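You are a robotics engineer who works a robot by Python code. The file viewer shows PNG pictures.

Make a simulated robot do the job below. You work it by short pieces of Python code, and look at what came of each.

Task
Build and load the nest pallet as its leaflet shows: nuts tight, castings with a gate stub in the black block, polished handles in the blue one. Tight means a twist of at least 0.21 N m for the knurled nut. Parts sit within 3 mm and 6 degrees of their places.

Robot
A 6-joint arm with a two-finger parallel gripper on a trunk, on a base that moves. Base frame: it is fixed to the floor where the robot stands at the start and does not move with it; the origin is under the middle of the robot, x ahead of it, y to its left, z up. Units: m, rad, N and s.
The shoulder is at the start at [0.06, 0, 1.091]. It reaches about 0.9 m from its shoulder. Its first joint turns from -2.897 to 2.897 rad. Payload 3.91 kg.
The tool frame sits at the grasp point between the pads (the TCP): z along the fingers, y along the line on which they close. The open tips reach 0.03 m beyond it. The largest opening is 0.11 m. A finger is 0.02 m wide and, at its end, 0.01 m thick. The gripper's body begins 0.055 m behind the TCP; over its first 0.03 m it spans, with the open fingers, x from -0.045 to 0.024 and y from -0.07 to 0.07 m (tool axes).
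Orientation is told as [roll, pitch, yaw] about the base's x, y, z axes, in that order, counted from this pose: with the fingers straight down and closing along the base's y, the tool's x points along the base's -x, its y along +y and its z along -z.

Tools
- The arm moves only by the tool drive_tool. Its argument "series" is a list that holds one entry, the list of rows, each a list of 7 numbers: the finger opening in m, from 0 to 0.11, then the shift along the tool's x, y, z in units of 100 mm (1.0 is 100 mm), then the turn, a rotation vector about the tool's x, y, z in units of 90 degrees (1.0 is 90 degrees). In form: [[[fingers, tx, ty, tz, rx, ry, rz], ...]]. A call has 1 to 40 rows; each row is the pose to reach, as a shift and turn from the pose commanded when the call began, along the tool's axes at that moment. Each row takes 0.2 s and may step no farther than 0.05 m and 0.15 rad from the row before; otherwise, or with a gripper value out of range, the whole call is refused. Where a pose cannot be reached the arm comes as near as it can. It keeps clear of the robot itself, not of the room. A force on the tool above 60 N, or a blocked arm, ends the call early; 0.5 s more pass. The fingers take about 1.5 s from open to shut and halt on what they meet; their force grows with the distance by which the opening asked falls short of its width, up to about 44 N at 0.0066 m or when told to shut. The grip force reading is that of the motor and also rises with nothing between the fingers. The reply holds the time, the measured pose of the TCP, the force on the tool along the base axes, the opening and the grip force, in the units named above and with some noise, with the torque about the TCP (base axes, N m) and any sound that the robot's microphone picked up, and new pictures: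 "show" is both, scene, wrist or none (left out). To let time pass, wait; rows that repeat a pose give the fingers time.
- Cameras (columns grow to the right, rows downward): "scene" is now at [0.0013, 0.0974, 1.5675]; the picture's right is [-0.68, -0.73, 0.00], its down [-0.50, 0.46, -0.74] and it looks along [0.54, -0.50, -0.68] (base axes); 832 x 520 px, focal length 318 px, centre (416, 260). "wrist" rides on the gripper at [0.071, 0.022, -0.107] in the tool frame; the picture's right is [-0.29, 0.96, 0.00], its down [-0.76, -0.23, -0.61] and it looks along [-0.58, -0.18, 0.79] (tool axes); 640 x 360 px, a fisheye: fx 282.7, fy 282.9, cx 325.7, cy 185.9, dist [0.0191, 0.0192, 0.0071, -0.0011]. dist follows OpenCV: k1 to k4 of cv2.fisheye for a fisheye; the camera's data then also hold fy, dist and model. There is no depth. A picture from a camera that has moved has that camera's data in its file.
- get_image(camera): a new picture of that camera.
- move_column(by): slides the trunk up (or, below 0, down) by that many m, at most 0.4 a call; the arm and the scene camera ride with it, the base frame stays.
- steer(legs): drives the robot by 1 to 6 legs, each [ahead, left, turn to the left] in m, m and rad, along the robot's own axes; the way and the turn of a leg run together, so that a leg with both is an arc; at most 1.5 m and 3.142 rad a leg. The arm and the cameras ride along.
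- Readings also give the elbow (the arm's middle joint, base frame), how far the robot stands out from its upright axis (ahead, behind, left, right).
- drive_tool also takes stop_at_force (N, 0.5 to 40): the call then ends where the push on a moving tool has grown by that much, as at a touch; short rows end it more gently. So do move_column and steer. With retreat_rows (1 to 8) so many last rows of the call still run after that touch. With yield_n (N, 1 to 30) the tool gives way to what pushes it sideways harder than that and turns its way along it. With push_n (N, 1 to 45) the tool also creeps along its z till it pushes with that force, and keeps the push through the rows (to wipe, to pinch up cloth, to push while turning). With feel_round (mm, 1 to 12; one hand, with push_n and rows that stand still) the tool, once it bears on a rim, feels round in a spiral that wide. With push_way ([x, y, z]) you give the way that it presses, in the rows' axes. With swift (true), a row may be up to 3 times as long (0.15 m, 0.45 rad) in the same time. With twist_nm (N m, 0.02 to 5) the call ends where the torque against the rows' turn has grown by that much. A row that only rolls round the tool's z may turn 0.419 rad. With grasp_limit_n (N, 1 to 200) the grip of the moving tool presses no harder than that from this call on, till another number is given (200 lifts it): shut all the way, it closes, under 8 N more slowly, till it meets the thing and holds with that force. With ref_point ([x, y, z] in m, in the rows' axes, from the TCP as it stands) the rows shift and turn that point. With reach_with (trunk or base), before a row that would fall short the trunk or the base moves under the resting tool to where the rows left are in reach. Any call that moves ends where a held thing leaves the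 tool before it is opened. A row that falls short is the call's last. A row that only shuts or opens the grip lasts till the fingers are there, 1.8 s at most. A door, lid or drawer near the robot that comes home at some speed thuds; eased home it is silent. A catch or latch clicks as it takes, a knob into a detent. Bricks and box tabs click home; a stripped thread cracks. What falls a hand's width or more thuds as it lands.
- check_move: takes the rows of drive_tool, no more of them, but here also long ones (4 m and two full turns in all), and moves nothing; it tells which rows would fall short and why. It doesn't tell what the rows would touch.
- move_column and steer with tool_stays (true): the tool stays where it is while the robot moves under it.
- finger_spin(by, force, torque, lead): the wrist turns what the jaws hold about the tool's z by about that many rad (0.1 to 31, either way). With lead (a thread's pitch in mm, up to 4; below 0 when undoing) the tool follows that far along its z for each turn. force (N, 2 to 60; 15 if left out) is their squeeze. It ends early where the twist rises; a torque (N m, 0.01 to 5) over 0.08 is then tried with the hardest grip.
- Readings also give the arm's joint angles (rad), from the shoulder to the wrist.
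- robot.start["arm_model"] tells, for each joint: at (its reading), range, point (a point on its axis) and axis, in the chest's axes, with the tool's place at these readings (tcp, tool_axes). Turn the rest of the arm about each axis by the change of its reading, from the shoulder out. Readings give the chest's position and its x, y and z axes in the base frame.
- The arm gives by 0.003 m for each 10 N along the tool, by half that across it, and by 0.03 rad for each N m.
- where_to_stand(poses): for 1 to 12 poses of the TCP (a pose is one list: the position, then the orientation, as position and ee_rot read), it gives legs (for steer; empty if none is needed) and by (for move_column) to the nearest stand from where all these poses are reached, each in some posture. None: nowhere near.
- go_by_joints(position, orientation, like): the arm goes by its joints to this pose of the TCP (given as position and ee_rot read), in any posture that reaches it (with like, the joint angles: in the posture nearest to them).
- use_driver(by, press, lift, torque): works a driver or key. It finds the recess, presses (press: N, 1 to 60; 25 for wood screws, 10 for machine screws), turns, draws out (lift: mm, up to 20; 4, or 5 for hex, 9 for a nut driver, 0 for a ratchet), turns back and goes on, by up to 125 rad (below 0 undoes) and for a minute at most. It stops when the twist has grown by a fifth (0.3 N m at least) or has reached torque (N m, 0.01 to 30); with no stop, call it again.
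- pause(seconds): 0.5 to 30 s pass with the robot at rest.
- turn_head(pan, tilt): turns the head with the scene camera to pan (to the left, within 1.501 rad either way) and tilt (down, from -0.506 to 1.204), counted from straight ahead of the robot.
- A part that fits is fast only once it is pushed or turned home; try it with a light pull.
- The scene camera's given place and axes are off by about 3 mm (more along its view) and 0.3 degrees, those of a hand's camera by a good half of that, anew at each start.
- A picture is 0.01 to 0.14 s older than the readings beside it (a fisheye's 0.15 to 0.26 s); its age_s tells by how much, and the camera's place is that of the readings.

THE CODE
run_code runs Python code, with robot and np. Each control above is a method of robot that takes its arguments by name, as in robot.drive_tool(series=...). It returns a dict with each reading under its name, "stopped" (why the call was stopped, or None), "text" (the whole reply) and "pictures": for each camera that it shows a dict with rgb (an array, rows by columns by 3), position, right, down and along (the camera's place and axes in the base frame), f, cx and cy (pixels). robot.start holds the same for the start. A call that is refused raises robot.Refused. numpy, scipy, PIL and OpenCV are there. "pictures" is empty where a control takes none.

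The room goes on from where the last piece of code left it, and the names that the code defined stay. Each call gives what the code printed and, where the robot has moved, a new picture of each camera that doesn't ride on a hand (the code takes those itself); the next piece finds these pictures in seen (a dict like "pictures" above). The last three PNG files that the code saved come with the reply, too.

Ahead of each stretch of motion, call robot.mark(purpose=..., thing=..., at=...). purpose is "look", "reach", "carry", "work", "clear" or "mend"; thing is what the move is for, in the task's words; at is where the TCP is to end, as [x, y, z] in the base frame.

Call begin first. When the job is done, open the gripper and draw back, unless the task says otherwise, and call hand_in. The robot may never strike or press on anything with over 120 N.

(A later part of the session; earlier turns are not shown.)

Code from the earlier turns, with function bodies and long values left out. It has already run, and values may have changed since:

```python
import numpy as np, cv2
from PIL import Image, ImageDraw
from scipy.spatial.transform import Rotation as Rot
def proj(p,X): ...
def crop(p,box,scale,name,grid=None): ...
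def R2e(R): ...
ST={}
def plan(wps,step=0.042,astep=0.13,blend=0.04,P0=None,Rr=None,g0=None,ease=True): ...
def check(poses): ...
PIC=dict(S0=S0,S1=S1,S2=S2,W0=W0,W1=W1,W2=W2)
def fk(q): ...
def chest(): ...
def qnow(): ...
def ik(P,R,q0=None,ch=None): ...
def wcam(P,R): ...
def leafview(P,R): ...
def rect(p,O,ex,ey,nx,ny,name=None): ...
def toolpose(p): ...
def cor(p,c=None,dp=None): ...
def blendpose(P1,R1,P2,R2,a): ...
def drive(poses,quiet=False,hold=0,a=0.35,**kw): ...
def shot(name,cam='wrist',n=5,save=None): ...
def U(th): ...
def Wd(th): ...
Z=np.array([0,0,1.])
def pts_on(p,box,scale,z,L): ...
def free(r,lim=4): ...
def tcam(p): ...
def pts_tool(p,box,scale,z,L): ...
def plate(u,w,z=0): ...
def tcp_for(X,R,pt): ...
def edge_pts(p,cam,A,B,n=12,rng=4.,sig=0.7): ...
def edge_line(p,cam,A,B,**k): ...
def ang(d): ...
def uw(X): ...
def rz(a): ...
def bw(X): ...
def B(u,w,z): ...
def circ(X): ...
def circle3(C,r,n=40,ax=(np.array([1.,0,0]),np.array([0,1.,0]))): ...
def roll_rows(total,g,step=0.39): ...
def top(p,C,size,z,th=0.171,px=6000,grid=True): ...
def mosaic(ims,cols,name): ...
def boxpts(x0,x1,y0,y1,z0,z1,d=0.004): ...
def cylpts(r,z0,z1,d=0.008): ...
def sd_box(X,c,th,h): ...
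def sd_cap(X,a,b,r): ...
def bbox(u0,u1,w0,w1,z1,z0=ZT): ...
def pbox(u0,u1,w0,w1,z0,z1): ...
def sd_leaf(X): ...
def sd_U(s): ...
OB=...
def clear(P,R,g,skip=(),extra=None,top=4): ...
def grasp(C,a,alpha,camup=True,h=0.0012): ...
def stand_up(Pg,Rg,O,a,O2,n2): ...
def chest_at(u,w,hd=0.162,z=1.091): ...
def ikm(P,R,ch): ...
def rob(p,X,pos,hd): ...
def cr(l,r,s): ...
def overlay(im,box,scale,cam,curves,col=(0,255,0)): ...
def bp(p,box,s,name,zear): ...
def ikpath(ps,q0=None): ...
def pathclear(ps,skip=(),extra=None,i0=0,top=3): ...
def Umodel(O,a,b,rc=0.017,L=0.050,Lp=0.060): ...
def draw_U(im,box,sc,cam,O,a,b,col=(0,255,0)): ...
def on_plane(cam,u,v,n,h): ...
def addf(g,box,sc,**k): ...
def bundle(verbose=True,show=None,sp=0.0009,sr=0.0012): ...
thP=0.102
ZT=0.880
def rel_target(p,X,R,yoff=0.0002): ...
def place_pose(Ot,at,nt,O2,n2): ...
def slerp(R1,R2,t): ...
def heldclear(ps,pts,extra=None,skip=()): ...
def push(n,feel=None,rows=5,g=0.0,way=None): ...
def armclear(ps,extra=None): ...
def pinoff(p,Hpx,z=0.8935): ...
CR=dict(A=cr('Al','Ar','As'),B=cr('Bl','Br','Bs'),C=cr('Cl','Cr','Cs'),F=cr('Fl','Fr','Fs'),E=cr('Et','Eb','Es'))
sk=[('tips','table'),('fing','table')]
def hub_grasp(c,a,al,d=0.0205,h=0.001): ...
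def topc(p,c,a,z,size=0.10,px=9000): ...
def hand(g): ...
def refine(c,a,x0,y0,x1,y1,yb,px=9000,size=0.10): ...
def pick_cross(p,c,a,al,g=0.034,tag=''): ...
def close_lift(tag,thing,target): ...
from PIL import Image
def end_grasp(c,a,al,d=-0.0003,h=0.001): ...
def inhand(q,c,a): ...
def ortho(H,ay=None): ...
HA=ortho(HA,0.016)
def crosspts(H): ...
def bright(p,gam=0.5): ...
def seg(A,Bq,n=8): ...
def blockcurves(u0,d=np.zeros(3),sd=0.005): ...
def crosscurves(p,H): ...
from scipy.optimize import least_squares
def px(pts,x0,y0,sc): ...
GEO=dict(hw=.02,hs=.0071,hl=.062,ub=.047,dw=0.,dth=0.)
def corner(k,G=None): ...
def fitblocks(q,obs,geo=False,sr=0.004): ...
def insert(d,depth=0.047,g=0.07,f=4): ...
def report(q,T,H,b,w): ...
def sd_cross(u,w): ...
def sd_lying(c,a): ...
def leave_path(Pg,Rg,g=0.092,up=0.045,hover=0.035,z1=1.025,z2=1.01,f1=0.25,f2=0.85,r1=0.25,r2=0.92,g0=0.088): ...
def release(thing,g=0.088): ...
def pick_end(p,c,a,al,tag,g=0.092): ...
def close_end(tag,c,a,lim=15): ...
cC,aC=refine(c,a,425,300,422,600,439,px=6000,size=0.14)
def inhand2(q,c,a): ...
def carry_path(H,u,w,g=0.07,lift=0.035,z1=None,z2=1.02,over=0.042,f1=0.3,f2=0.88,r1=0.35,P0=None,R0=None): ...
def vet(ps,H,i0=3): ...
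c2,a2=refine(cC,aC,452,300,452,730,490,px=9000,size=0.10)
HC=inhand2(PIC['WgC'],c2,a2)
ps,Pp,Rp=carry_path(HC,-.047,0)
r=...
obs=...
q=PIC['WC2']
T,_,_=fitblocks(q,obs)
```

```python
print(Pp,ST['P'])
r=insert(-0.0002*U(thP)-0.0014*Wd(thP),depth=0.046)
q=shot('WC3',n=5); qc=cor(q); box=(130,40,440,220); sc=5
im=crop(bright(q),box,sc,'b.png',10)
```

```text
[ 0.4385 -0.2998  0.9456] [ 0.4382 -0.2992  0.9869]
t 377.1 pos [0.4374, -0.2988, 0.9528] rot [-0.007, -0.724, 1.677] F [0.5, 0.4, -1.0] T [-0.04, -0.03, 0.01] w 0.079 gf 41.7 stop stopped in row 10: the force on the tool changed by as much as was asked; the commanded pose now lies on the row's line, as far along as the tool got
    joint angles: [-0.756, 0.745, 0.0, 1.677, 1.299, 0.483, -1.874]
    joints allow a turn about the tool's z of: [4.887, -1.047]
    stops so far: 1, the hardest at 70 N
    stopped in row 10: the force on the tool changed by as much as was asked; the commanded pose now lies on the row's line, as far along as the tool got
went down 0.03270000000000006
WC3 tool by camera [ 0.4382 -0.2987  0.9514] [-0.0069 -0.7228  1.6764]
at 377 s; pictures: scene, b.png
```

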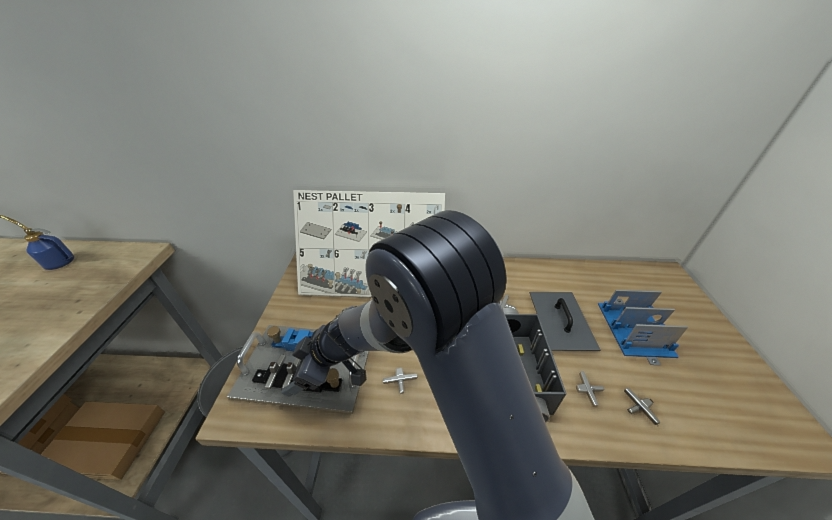

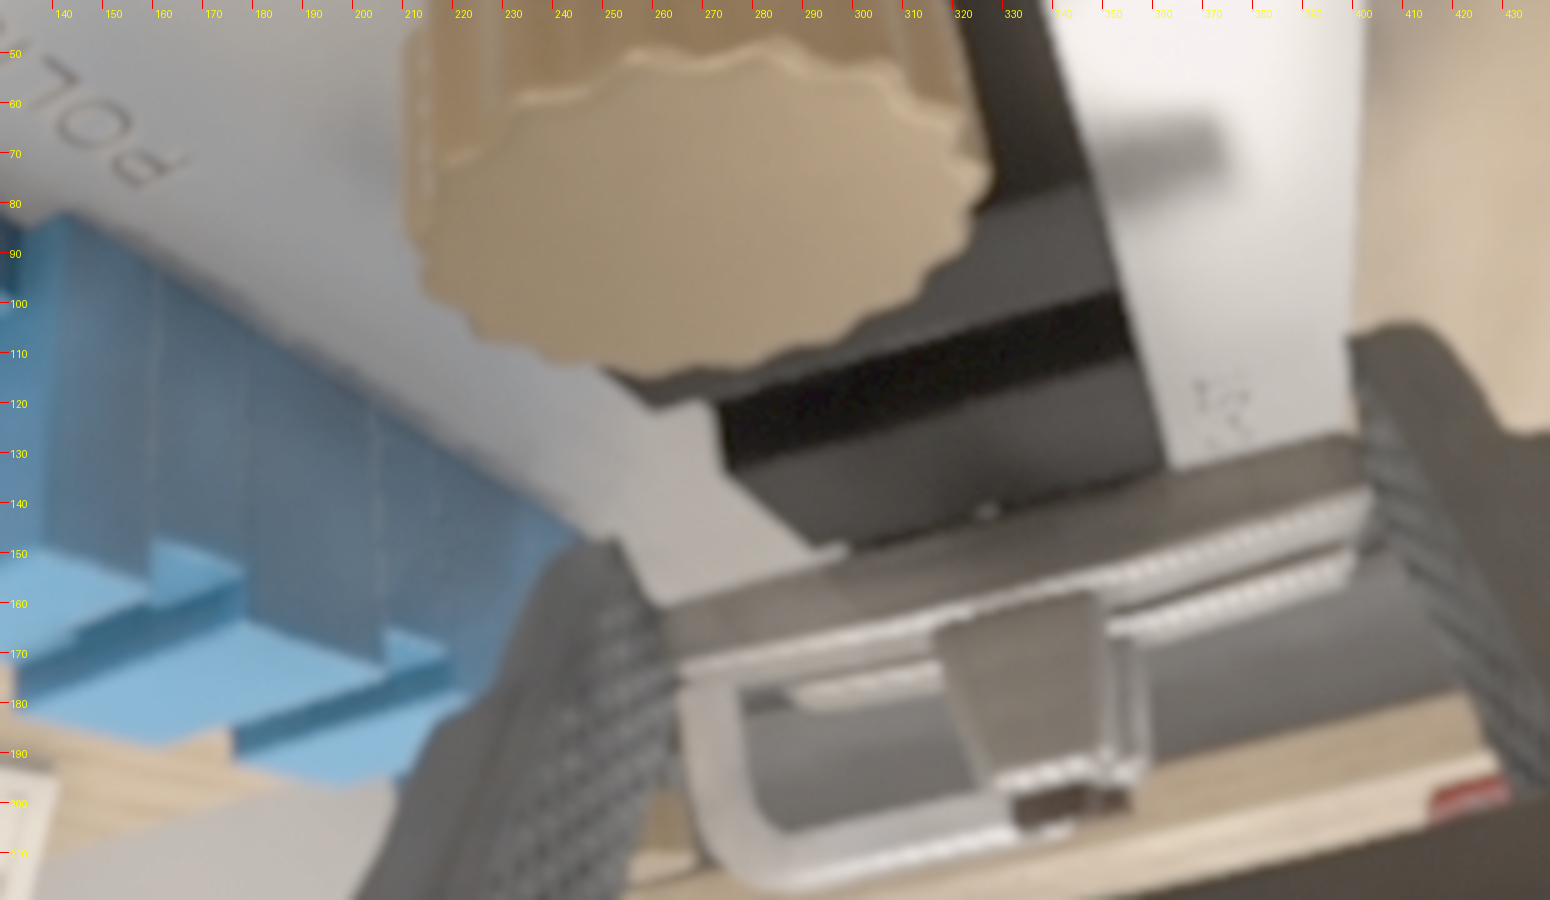

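```python
obs7=px([((-1,1,1),657,412),((-1,1,2),727,472),((-1,1,3),812,552),((-1,-1,2),1140,352),((-1,-1,1),1122,287),((1,-1,2),247,618),((1,1,2),15,712),((1,1,3),158,746),((1,1,4),233,758),((1,1,5),335,788),((1,-1,3),388,672),((1,-1,4),452,687)],130,40,5)
q=PIC['WC3']; T7,_,_=fitblocks(q,obs7); e=report(q,T7,HC,-1,0)
```

```text
shift [-0.0005  0.0004 -0.    ] rot [-0.0024 -0.0017 -0.0054] rms 0.6162466585949008 sd [0.0001 0.0003 0.0001 0.0027 0.0018 0.0021]
tip - pocket (u,w,z) [-0.0001 -0.0004 -0.0278] O [-0.0001 -0.0002  0.0052] stem dir [ 0.0003 -0.0061 -1.    ] n [-0.0032 -1.      0.0061]
at 377 s; pictures: none, as the robot has not moved
```

```python
from scipy.ndimage import map_coordinates,gaussian_filter
def edgemodel(G):
    E=[]
    for b in (1,-1):
        for i in range(0,8,2):
            E+=[((b,1,i),(b,1,i+1)),((b,-1,i),(b,-1,i+1)),((b,1,i),(b,-1,i)),((b,1,i+1),(b,-1,i+1))]
    return E
def edgefit(q,x0,mask=None,it=3,show=None,sr=0.004,thr=3.0,box=(30,0,430,210)):
    qc=cor(q); c0=plate(0,0,.0375); img=gaussian_filter(q['rgb'].astype(float),(0.6,0.6,0))
    Tf=lambda x,X:c0+(X-c0)@Rot.from_rotvec(x[3:6]).as_matrix().T+x[:3]
    X=[];D=[]
    for k0,k1 in edgemodel(GEO):
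        A,Bq=corner(k0),corner(k1); L=np.linalg.norm(proj(qc,A)-proj(qc,Bq)); n=max(int(L/3),2)
        for t in np.linspace(min(.5,3/L),max(.5,1-3/L),n): X.append(A+(Bq-A)*t); D.append((Bq-A)/np.linalg.norm(Bq-A))
    X=np.array(X);D=np.array(D); x=np.array(x0[:6],float)
    for k in range(it):
        uv=proj(qc,Tf(x,X)); t=proj(qc,Tf(x,X+1e-4*D))-uv; t/=np.linalg.norm(t,axis=1)[:,None]; n=np.c_[-t[:,1],t[:,0]]
        w=[2.5,1.8,1.5,1.5][k]; s=np.arange(-w,w+.01,.1)
        f=lambda o:np.stack([map_coordinates(img[...,c],[uv[:,1,None]+n[:,1,None]*(s+o),uv[:,0,None]+n[:,0,None]*(s+o)],order=3,mode='nearest') for c in range(3)],-1)
        gr=np.linalg.norm(f(.5)-f(-.5),axis=-1); j=gr.argmax(1)
        ok=(j>0)&(j<len(s)-1)&(gr.max(1)>thr)&(uv[:,1]>3)&(uv[:,0]>40)
        if mask is not None: ok&=mask(uv)
        tg=uv+n*s[j][:,None]
        res=lambda x:np.r_[((proj(qc,Tf(x,X[ok]))-tg[ok])*n[ok]).sum(1)/0.5,x[3:6]/sr*2,x[:3]/0.004]
        sol=least_squares(res,x,x_scale=1e-3,loss='soft_l1'); x=sol.x
    sd=np.sqrt(np.diag(np.linalg.inv(sol.jac.T@sol.jac)))
    print('n',ok.sum(),'shift',x[:3],'rot',x[3:],'rms',np.sqrt(np.mean(sol.fun[:ok.sum()]**2))*.5,'sd',sd)
    if show:
        sc=4; im=crop(bright(q),box,sc,show,10); d=ImageDraw.Draw(im)
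        overlay(im,box,sc,qc,[Tf(x,seg(corner(a),corner(b))) for a,b in edgemodel(GEO)])
        for p_ in tg[ok]: X_,Y_=(p_-np.array(box[:2])+.5)*sc; d.ellipse([X_-1,Y_-1,X_+1,Y_+1],fill=(255,0,0))
        im.save(show)
    return (lambda X:Tf(x,X)),x
from matplotlib.path import Path as MP
```

```text
Traceback (most recent call last):
  File "code111", line 35, in <module>
    from matplotlib.path import Path as MP
ModuleNotFoundError: No module named 'matplotlib'
at 377 s; pictures: none, as the robot has not moved
```

```python
def outside(*polys):
    M=np.ones((360,640),np.uint8)
    for p_ in polys: cv2.fillPoly(M,[np.array(p_,np.int32)],0)
    return lambda uv:M[np.clip(uv[:,1].round().astype(int),0,359),np.clip(uv[:,0].round().astype(int),0,639)]>0
HANDP=[(190,230),(232,150),(250,143),(260,157),(400,122),(395,100),(430,98),(470,230)]
STEMP=[(307,93),(332,90),(342,145),(314,150)]
x0=np.array([0,-.0012,0,0,0,0])
for nm,H,w,ms,sh in (('WA6',HA,.04,[HANDP,STEMP],None),('WA7',HA,.04,[HANDP,[(260,150),(400,120),(400,200),(260,200)]],'a.png'),
   ('WC2',HC,0,[HANDP,STEMP,[(205,0),(305,0),(295,20),(260,32),(230,30)],[(275,118),(390,92),(390,140),(275,150)]],'c.png'),
   ('WC3',HC,0,[HANDP,[(205,0),(320,0),(332,80),(300,112),(260,119),(225,112),(205,85)],[(260,158),(400,124),(400,220),(260,220)]],'b.png')):
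    print(nm); T_,x_=edgefit(PIC[nm],x0,outside(*ms),show=sh); report(PIC[nm],T_,H,-1,w)
```

```text
WA6
n 339 shift [-0.0014 -0.002   0.0002] rot [-0.0013  0.0002  0.0006] rms 0.6030697461404428 sd [0.0001 0.0001 0.0001 0.001  0.001  0.0011]
tip - pocket (u,w,z) [ 0.0016 -0.0021  0.0076] O [ 0.0017 -0.002   0.0406] stem dir [-0.0026 -0.0024 -1.    ] n [-0.0012 -1.      0.0024]
WA7
n 375 shift [-0.0005 -0.0019  0.0015] rot [-0.0038  0.0026  0.    ] rms 0.6306505749144627 sd [0.     0.0001 0.     0.0008 0.0006 0.0008]
tip - pocket (u,w,z) [ 0.0003  0.0024 -0.034 ] O [ 0.0004  0.0025 -0.001 ] stem dir [-0.0047 -0.0016 -1.    ] n [-0.0011 -1.      0.0016]
WC2
n 293 shift [ 0.0006 -0.0022 -0.0001] rot [-0.001   0.0005  0.0004] rms 0.5787611527507012 sd [0.0001 0.0001 0.0001 0.0012 0.001  0.0011]
tip - pocket (u,w,z) [0.0007 0.0028 0.0048] O [0.0006 0.003  0.0378] stem dir [ 0.0027 -0.0065 -1.    ] n [-0.0032 -1.      0.0064]
WC3
n 196 shift [-0.0009 -0.0005  0.0009] rot [ 0.0005  0.0015 -0.0028] rms 0.5976238877367165 sd [0.0001 0.0002 0.0001 0.0013 0.0011 0.002 ]
tip - pocket (u,w,z) [ 0.0004  0.0006 -0.0288] O [0.0004 0.0008 0.0042] stem dir [ 0.0003 -0.0061 -1.    ] n [-0.0032 -1.      0.0061]
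at 377 s; pictures: a.png, c.png, b.png
```

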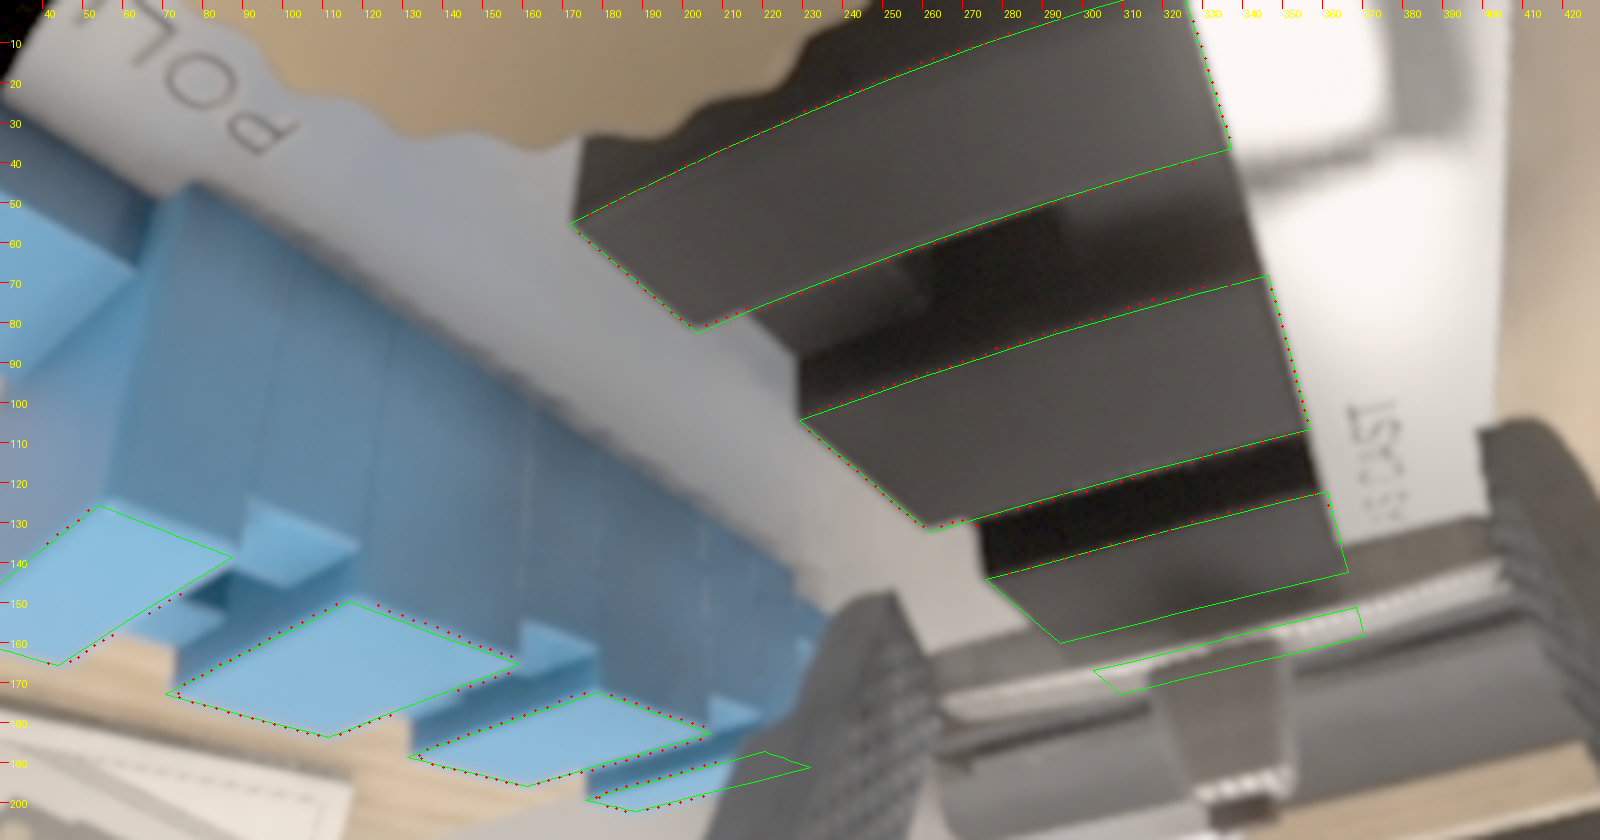

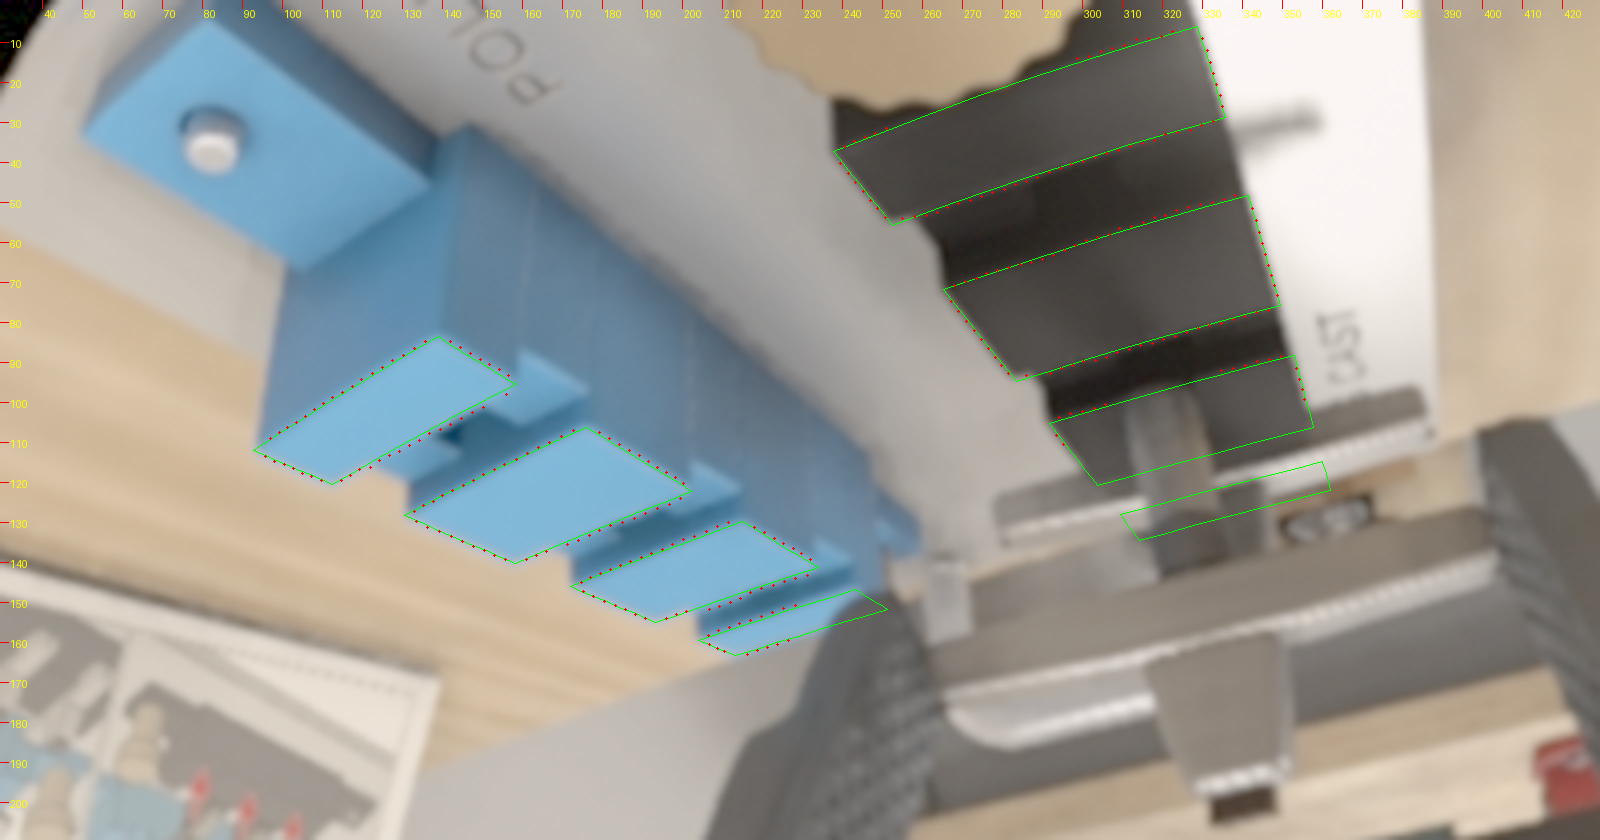

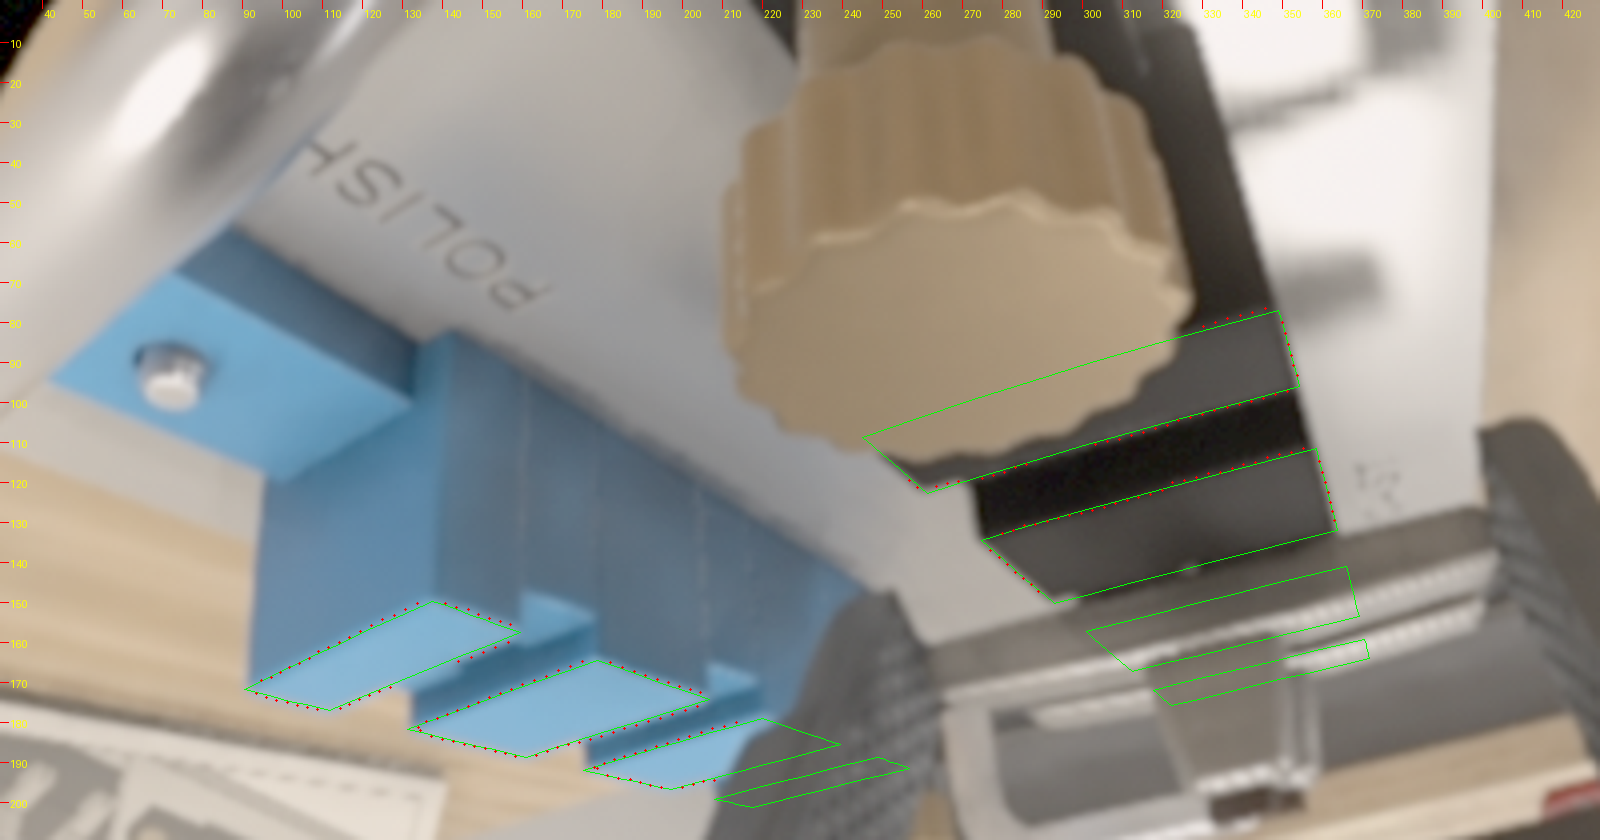

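```python
z0=ST['mP'][2]
r=push(6,feel=2,rows=5,g=0.07); print(r['text'][-400:]); print('sank',z0-ST['mP'][2])
q=shot('WC4',n=5)
MC3=outside(HANDP,[(205,0),(320,0),(332,90),(300,125),(260,132),(225,125),(205,95)],[(260,158),(400,124),(400,220),(260,220)])
crop(bright(q),(130,40,440,220),5,'b.png',10)
```

```text
t 394.5 pos [0.4383, -0.3026, 0.9461] rot [0.001, -0.771, 1.699] F [-0.6, 5.4, 5.8] T [0.16, 0.03, -0.03] w 0.079 gf 41.8 stop None
    mean force: [0.07, 0.01, 4.12]
    joint angles: [-0.731, 0.77, 0.0, 1.689, 1.422, 0.531, -2.033]
    joints allow a turn about the tool's z of: [5.061, -0.873]
    the tool went since the first touch: [0.0, -0.0015, -0.0008]
    stops so far: 1, the hardest at 70 N
.873]
the tool went since the first touch: [0.0, -0.0015, -0.0008]
trunk travel left (down, up): [-0.531, 0.059]
robot x, y, heading: [0.1379, -0.7834, 0.171]
stands out: [0.434, 0.296, 0.455, 0.296]
chest position: [0.1374, -0.7842, 1.0906]
chest axes: [[0.9857, 0.1687, -0.0004], [-0.1687, 0.9857, -0.0014], [0.0002, 0.0014, 1.0]]
head pan, tilt: [0.051, 0.702]
stops so far: 1, the hardest at 70 N
sank 0.006699999999999928
WC4 tool by camera [ 0.439  -0.3031  0.9459] [ 0.     -0.7711  1.6986]
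at 395 s; pictures: scene, b.png
```

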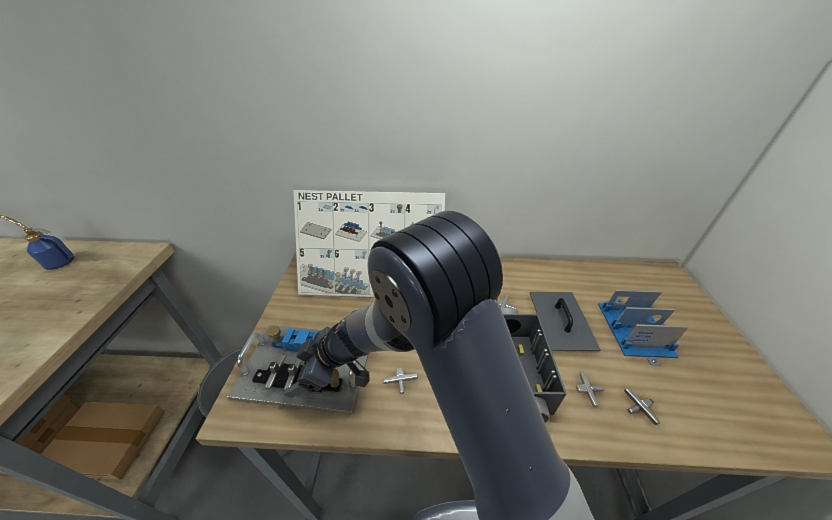

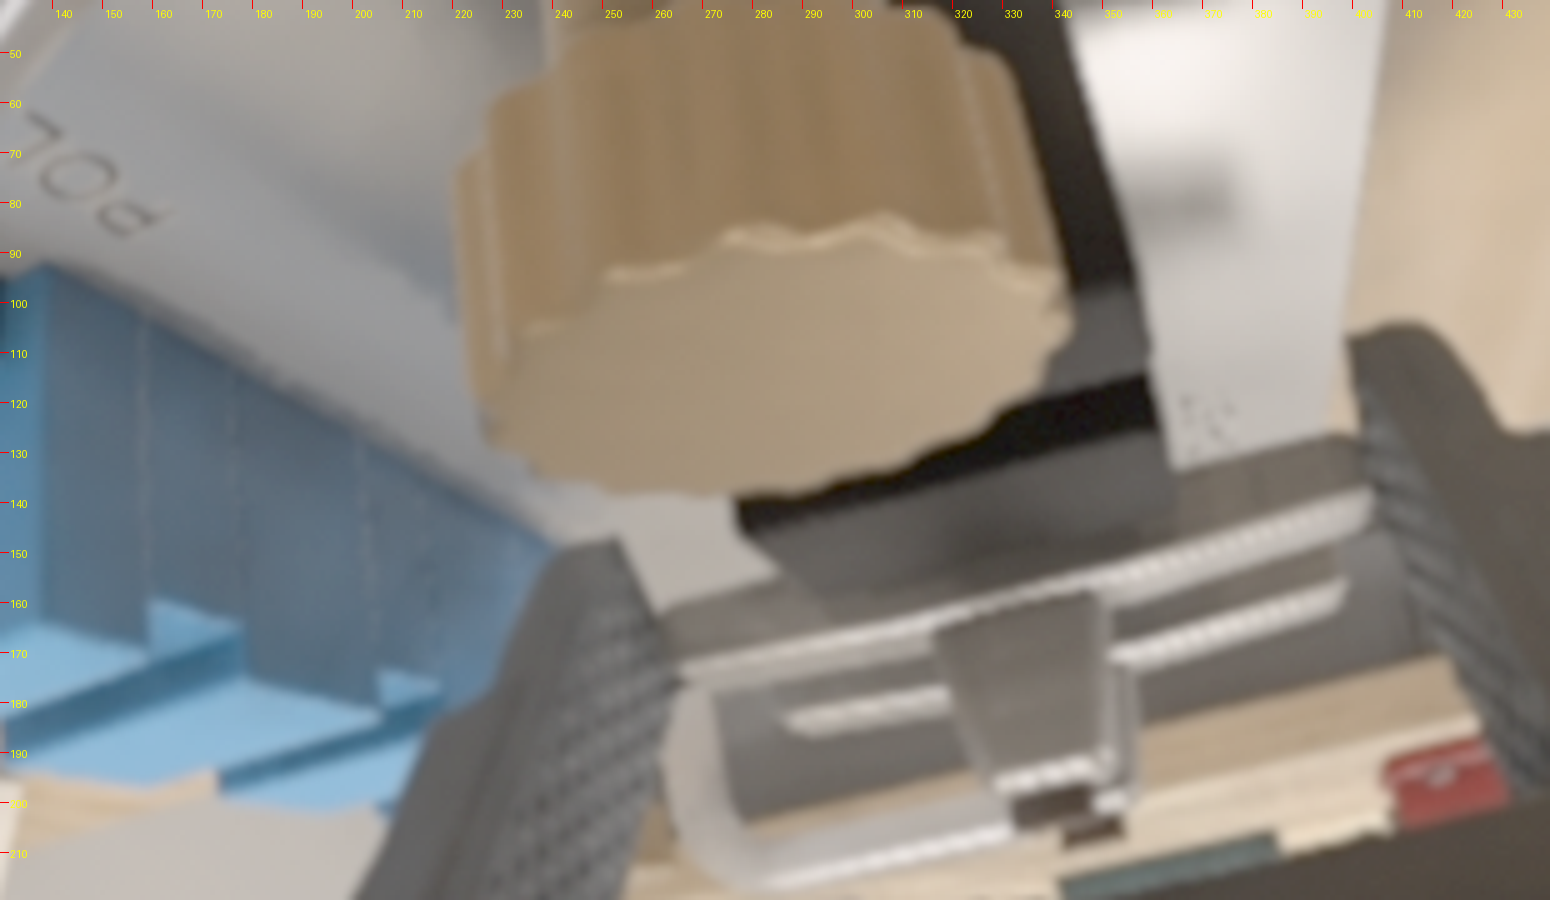

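```python
OB['pC']=sd_cross(-.047,0)
c,a=CR['F']
for al in (45,48,50,52):
    Pg,Rg=end_grasp(c,a,al); print(al,clear(Pg,Rg,0.092,skip=sk+['xF']),ikm(Pg,Rg,chest()))
Pg,Rg=end_grasp(c,a,50)
ps=leave_path(Pg,Rg,z1=1.06,z2=1.05,f1=0.2,f2=0.88,r1=0.15,r2=0.9); print(len(ps)); m=pathclear(ps,i0=1); e=ikpath(ps); armclear(ps); r=check(ps)
print(clear(ps[0][0],ps[0][1],.088))
```

```text
45 [(0.0275, 'tips', 'xE'), (0.0339, 'body', 'table'), (0.0396, 'body', 'rackb'), (0.0436, 'fing', 'xE')] (array([0.87, 1.14, 1.04, 0.18, 1.73, 0.21]), 'ok')
48 [(0.0282, 'tips', 'xE'), (0.0295, 'body', 'table'), (0.0362, 'body', 'rackb'), (0.0425, 'fing', 'rackb')] (array([0.88, 1.18, 0.99, 0.19, 1.79, 0.21]), 'ok')
50 [(0.0264, 'body', 'table'), (0.0288, 'tips', 'xE'), (0.034, 'body', 'rackb'), (0.0411, 'fing', 'rackb')] (array([0.88, 1.2 , 0.96, 0.2 , 1.83, 0.21]), 'ok')
52 [(0.0233, 'body', 'table'), (0.0293, 'tips', 'xE'), (0.032, 'body', 'rackb'), (0.0396, 'fing', 'rackb')] (array([0.88, 1.22, 0.93, 0.2 , 1.88, 0.21]), 'ok')
27
clear [(0.0181, 'tips', 'box', 14), (0.0181, 'tips', 'box', 15), (0.0188, 'tips', 'box', 16)]
ik err 0.0 min [-0.73  0.31  0.97  0.2   0.54 -1.93] max [0.88 1.14 1.9  1.34 1.89 0.22] max step 0.16
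arm [(0.0761, 'rack', 26), (0.0853, 'rack', 25)]
every row is in reach
[(0.0063, 'tips', 'pC'), (0.0221, 'tips', 'blue'), (0.0248, 'tips', 'black'), (0.0257, 'fing', 'blue')]
at 395 s; pictures: scene
```

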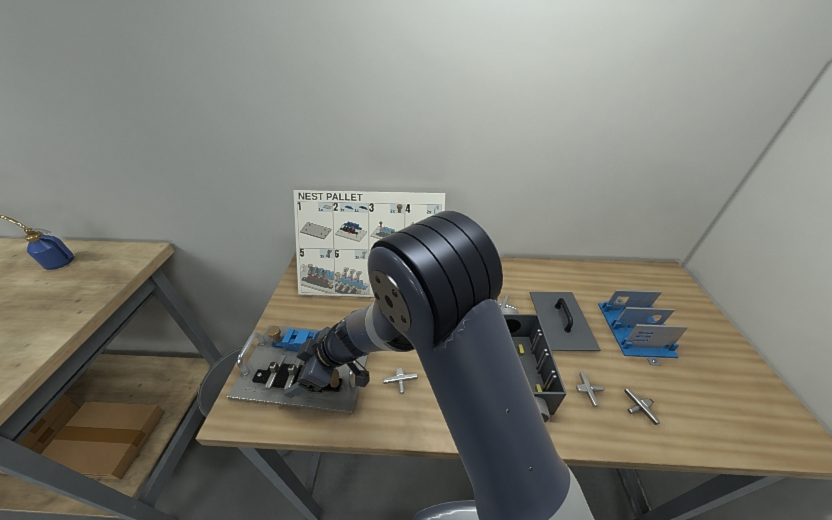

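```python
Pg,Rg=end_grasp(c,a,48)
ps=leave_path(Pg,Rg,z1=1.07,z2=1.065,f1=0.2,f2=0.88,r1=0.15,r2=0.9); print(len(ps)); m=pathclear(ps,i0=3); e=ikpath(ps); armclear(ps)
if m>0.015 and e<1e-3:
    release('casting with a gate stub')
    robot.mark(purpose='reach',thing='casting with a gate stub',at=list(map(float,Pg)))
    r=drive(ps,hold=1)
    q=shot('WF1',n=5); topc(q,c,a,ZT+0.012,size=0.14,px=6000).save('a.png')
    s=shot('SF1','scene',n=5); mosaic([crop(PIC['SC1'],(230,310,390,420),6,'c.png',10),crop(s,(230,310,390,420),6,'c.png',10)],1,'c.png')
    Image.fromarray(q['rgb']).resize((1280,720),Image.BICUBIC).save('b.png')
```

```text
27
clear [(0.0244, 'tips', 'xF', 26), (0.0313, 'tips', 'box', 14), (0.0317, 'tips', 'box', 13)]
ik err 0.0 min [-0.73  0.28  1.    0.19  0.54 -1.93] max [0.88 1.11 1.9  1.33 1.86 0.22] max step 0.16
arm [(0.0823, 'rack', 26), (0.0921, 'rack', 25)]
opened 0.0881 [-0.3, 0.3, -0.6]
t 402.1 pos [0.5494, -1.0347, 0.9478] rot [-0.007, 0.83, -0.972] F [-0.3, 0.5, -0.6] T [0.02, -0.02, 0.0] w 0.0924 gf 0.1 stop None
    joint angles: [0.885, 1.093, 0.0, 1.016, 0.188, 1.843, 0.225]
    joints allow a turn about the tool's z of: [2.793, -3.142]
    stops so far: 1, the hardest at 70 N
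WF1 tool by camera [ 0.548  -1.0332  0.9481] [-0.0059  0.8323 -0.9729]
at 402 s; pictures: scene, a.png, c.png, b.png
```

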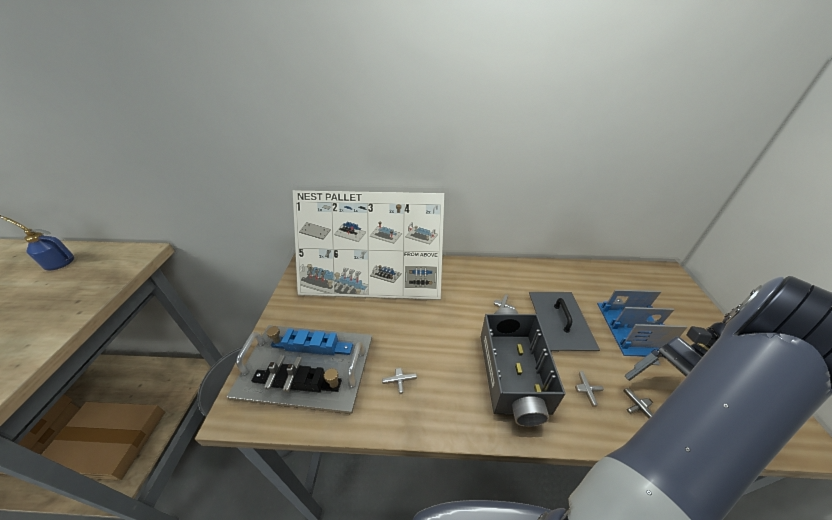

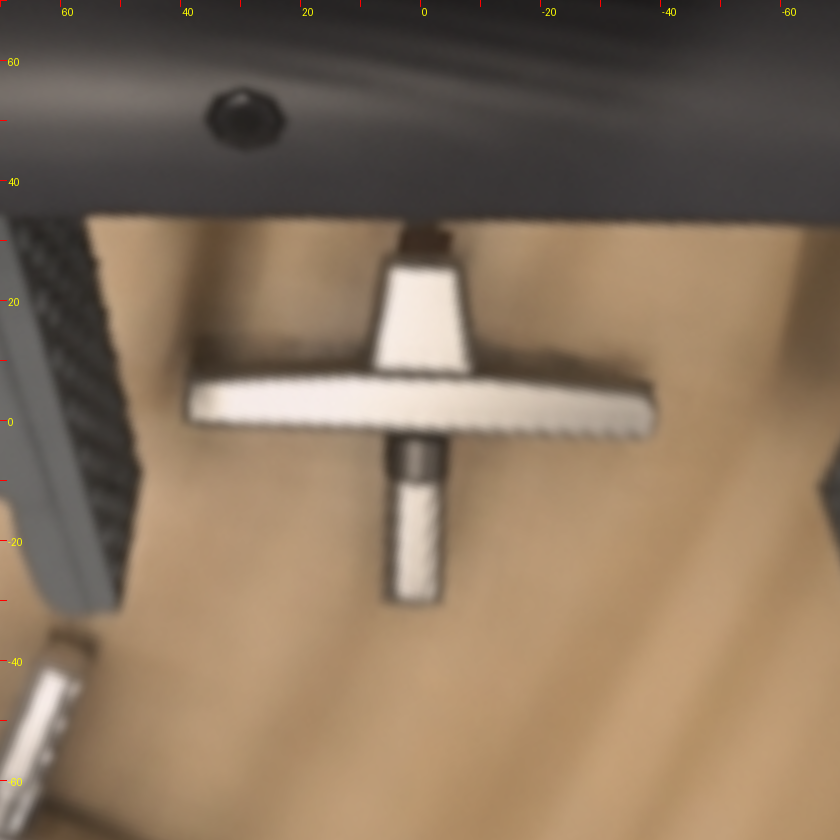

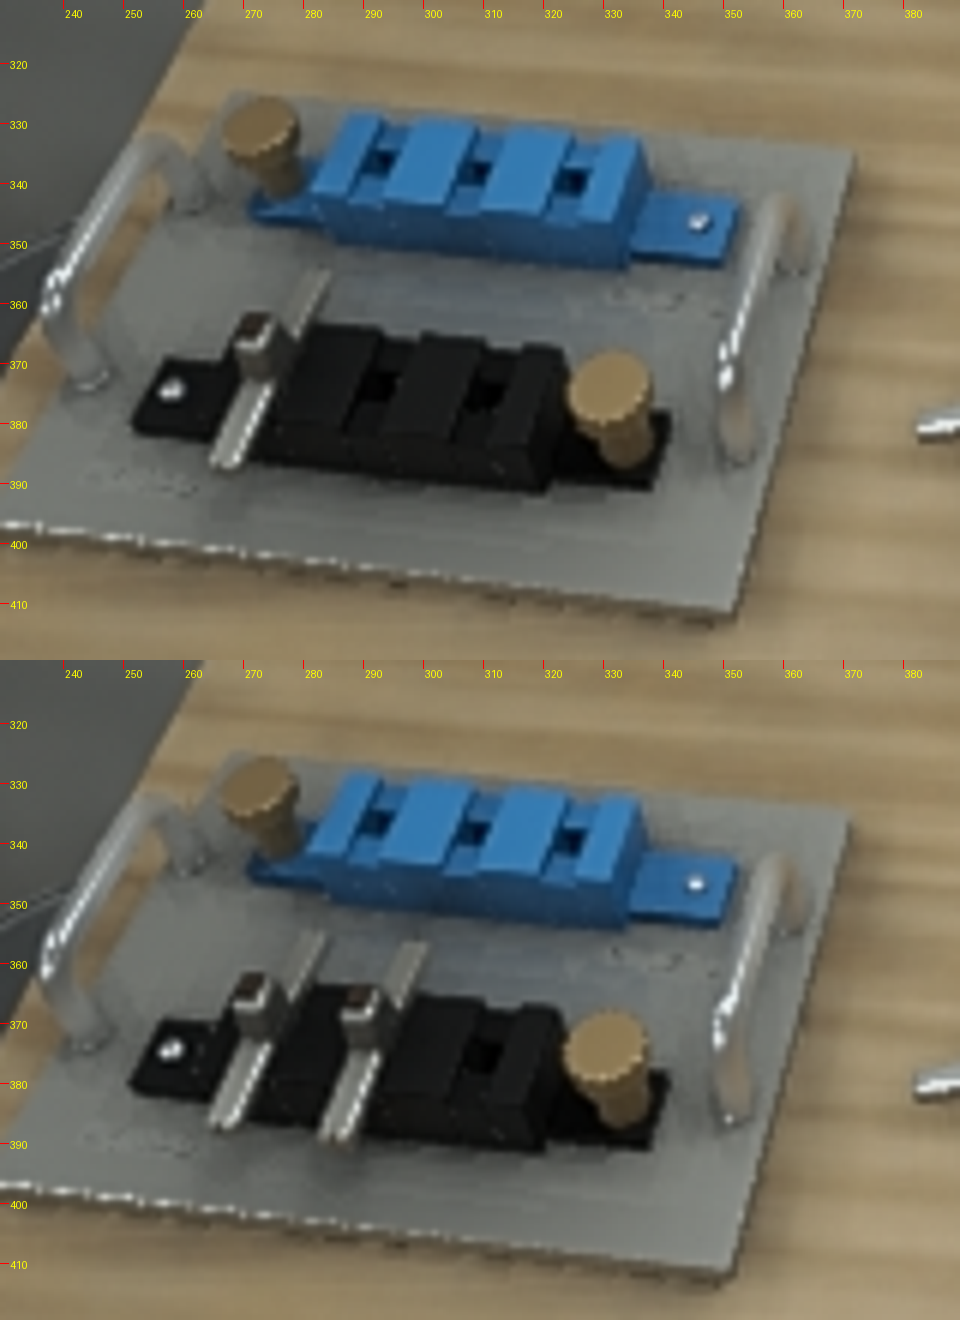

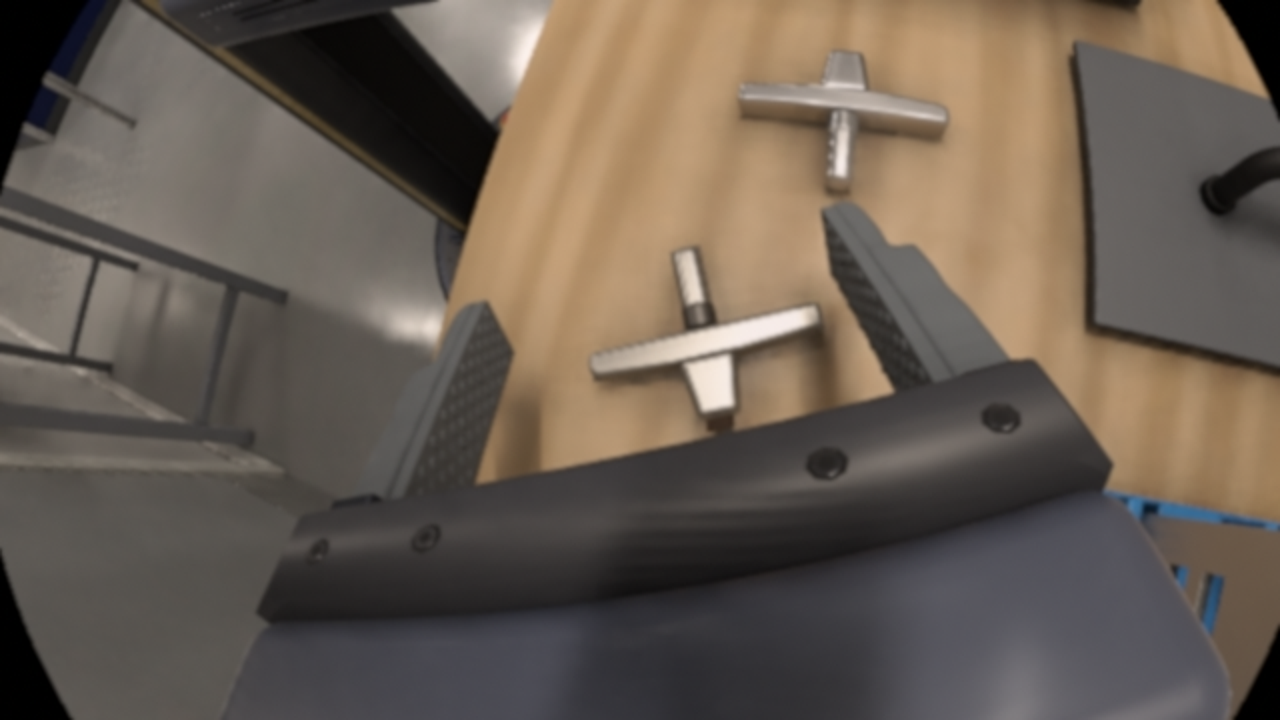

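```python
cF,aF=refine(c,a,424.5,300,415,590,431,px=6000,size=0.14); CR['F']=(cF,aF)
print(ST['P'],ST['mP'],ps[-1][0])
im=pick_end(PIC['WF1'],cF,aF,48,'F')
```

```text
[ 0.5494 -1.0347  0.9478] [ 0.5494 -1.0347  0.9478] [ 0.5537 -1.0309  0.9428]
target [ 0.5546 -1.0333  0.9078] shift [ 0.0064 -0.0002 -0.0403] [(0.0295, 'body', 'table'), (0.0321, 'tips', 'xE')]
t 404.6 pos [0.5551, -1.0323, 0.9071] rot [-0.001, 0.833, -0.991] F [-0.9, -0.9, 1.1] T [0.04, -0.01, 0.01] w 0.086 gf 0.0 stop stopped in row 5: the force on the tool changed by as much as was asked; the commanded pose now lies on the row's line, as far along as the tool got
    joint angles: [0.885, 1.175, 0.0, 0.99, 0.206, 1.787, 0.232]
    joints allow a turn about the tool's z of: [2.793, -3.142]
    stops so far: 1, the hardest at 70 N
    stopped in row 5: the force on the tool changed by as much as was asked; the commanded pose now lies on the row's line, as far along as the tool got
WtF tool by camera [ 0.5539 -1.0325  0.9086] [-0.0028  0.834  -0.9946]
at 405 s; pictures: scene, a.png
```

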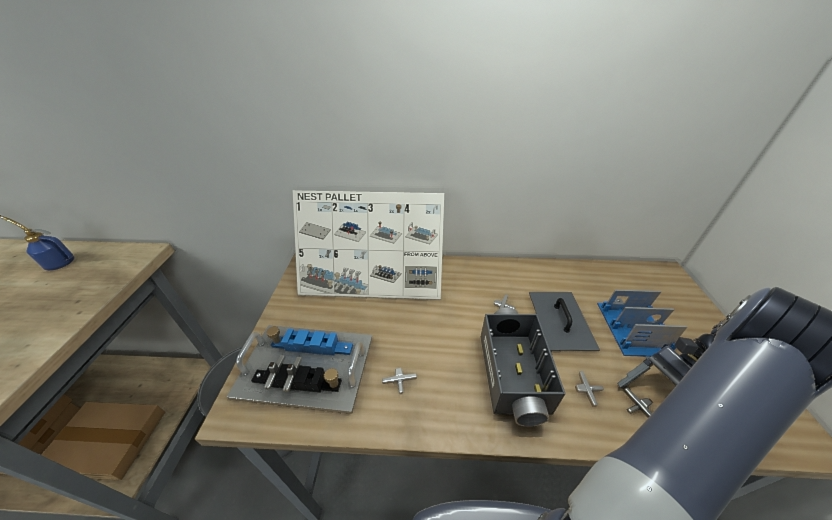

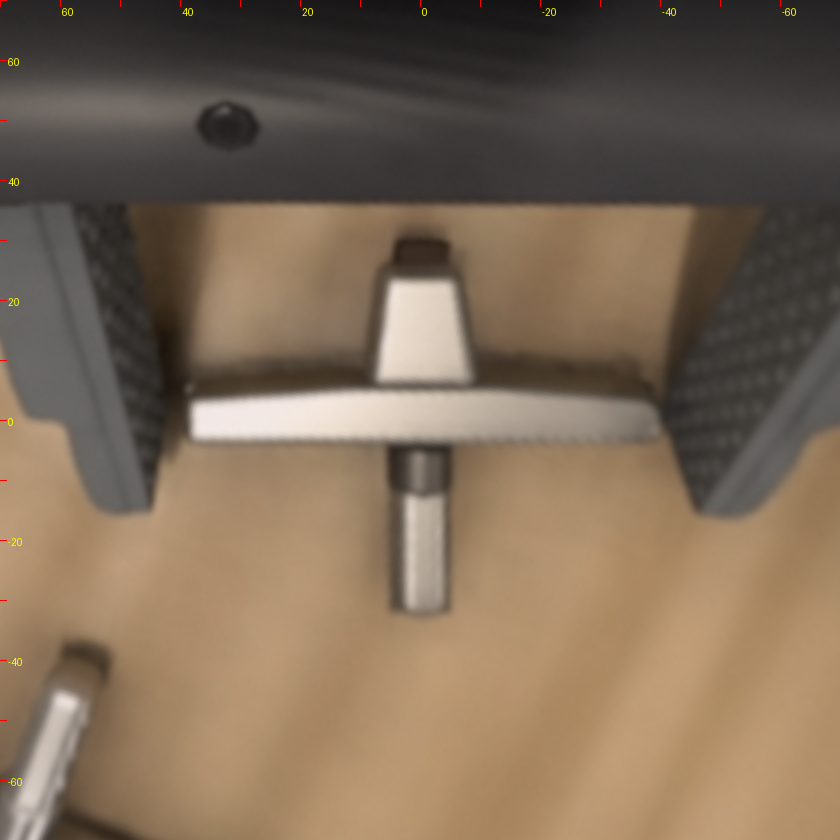

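```python
r,q=close_end('F',cF,aF)
assert 0.078<r['grip_width']<0.082
```

```text
t 406.0 pos [0.5559, -1.0322, 0.9079] rot [0.0, 0.836, -0.992] F [-1.2, 0.3, 2.6] T [0.05, -0.01, 0.0] w 0.0795 gf 12.5 stop None
    mean force: [-1.3, 0.8, 2.93]
    joint angles: [0.885, 1.178, 0.0, 0.983, 0.208, 1.794, 0.232]
    joints allow a turn about the tool's z of: [2.793, -3.142]
    stops so far: 1, the hardest at 70 N
WgF tool by camera [ 0.5543 -1.0329  0.9087] [-0.0006  0.8404 -0.9903]
at 406 s; pictures: scene, b.png
```

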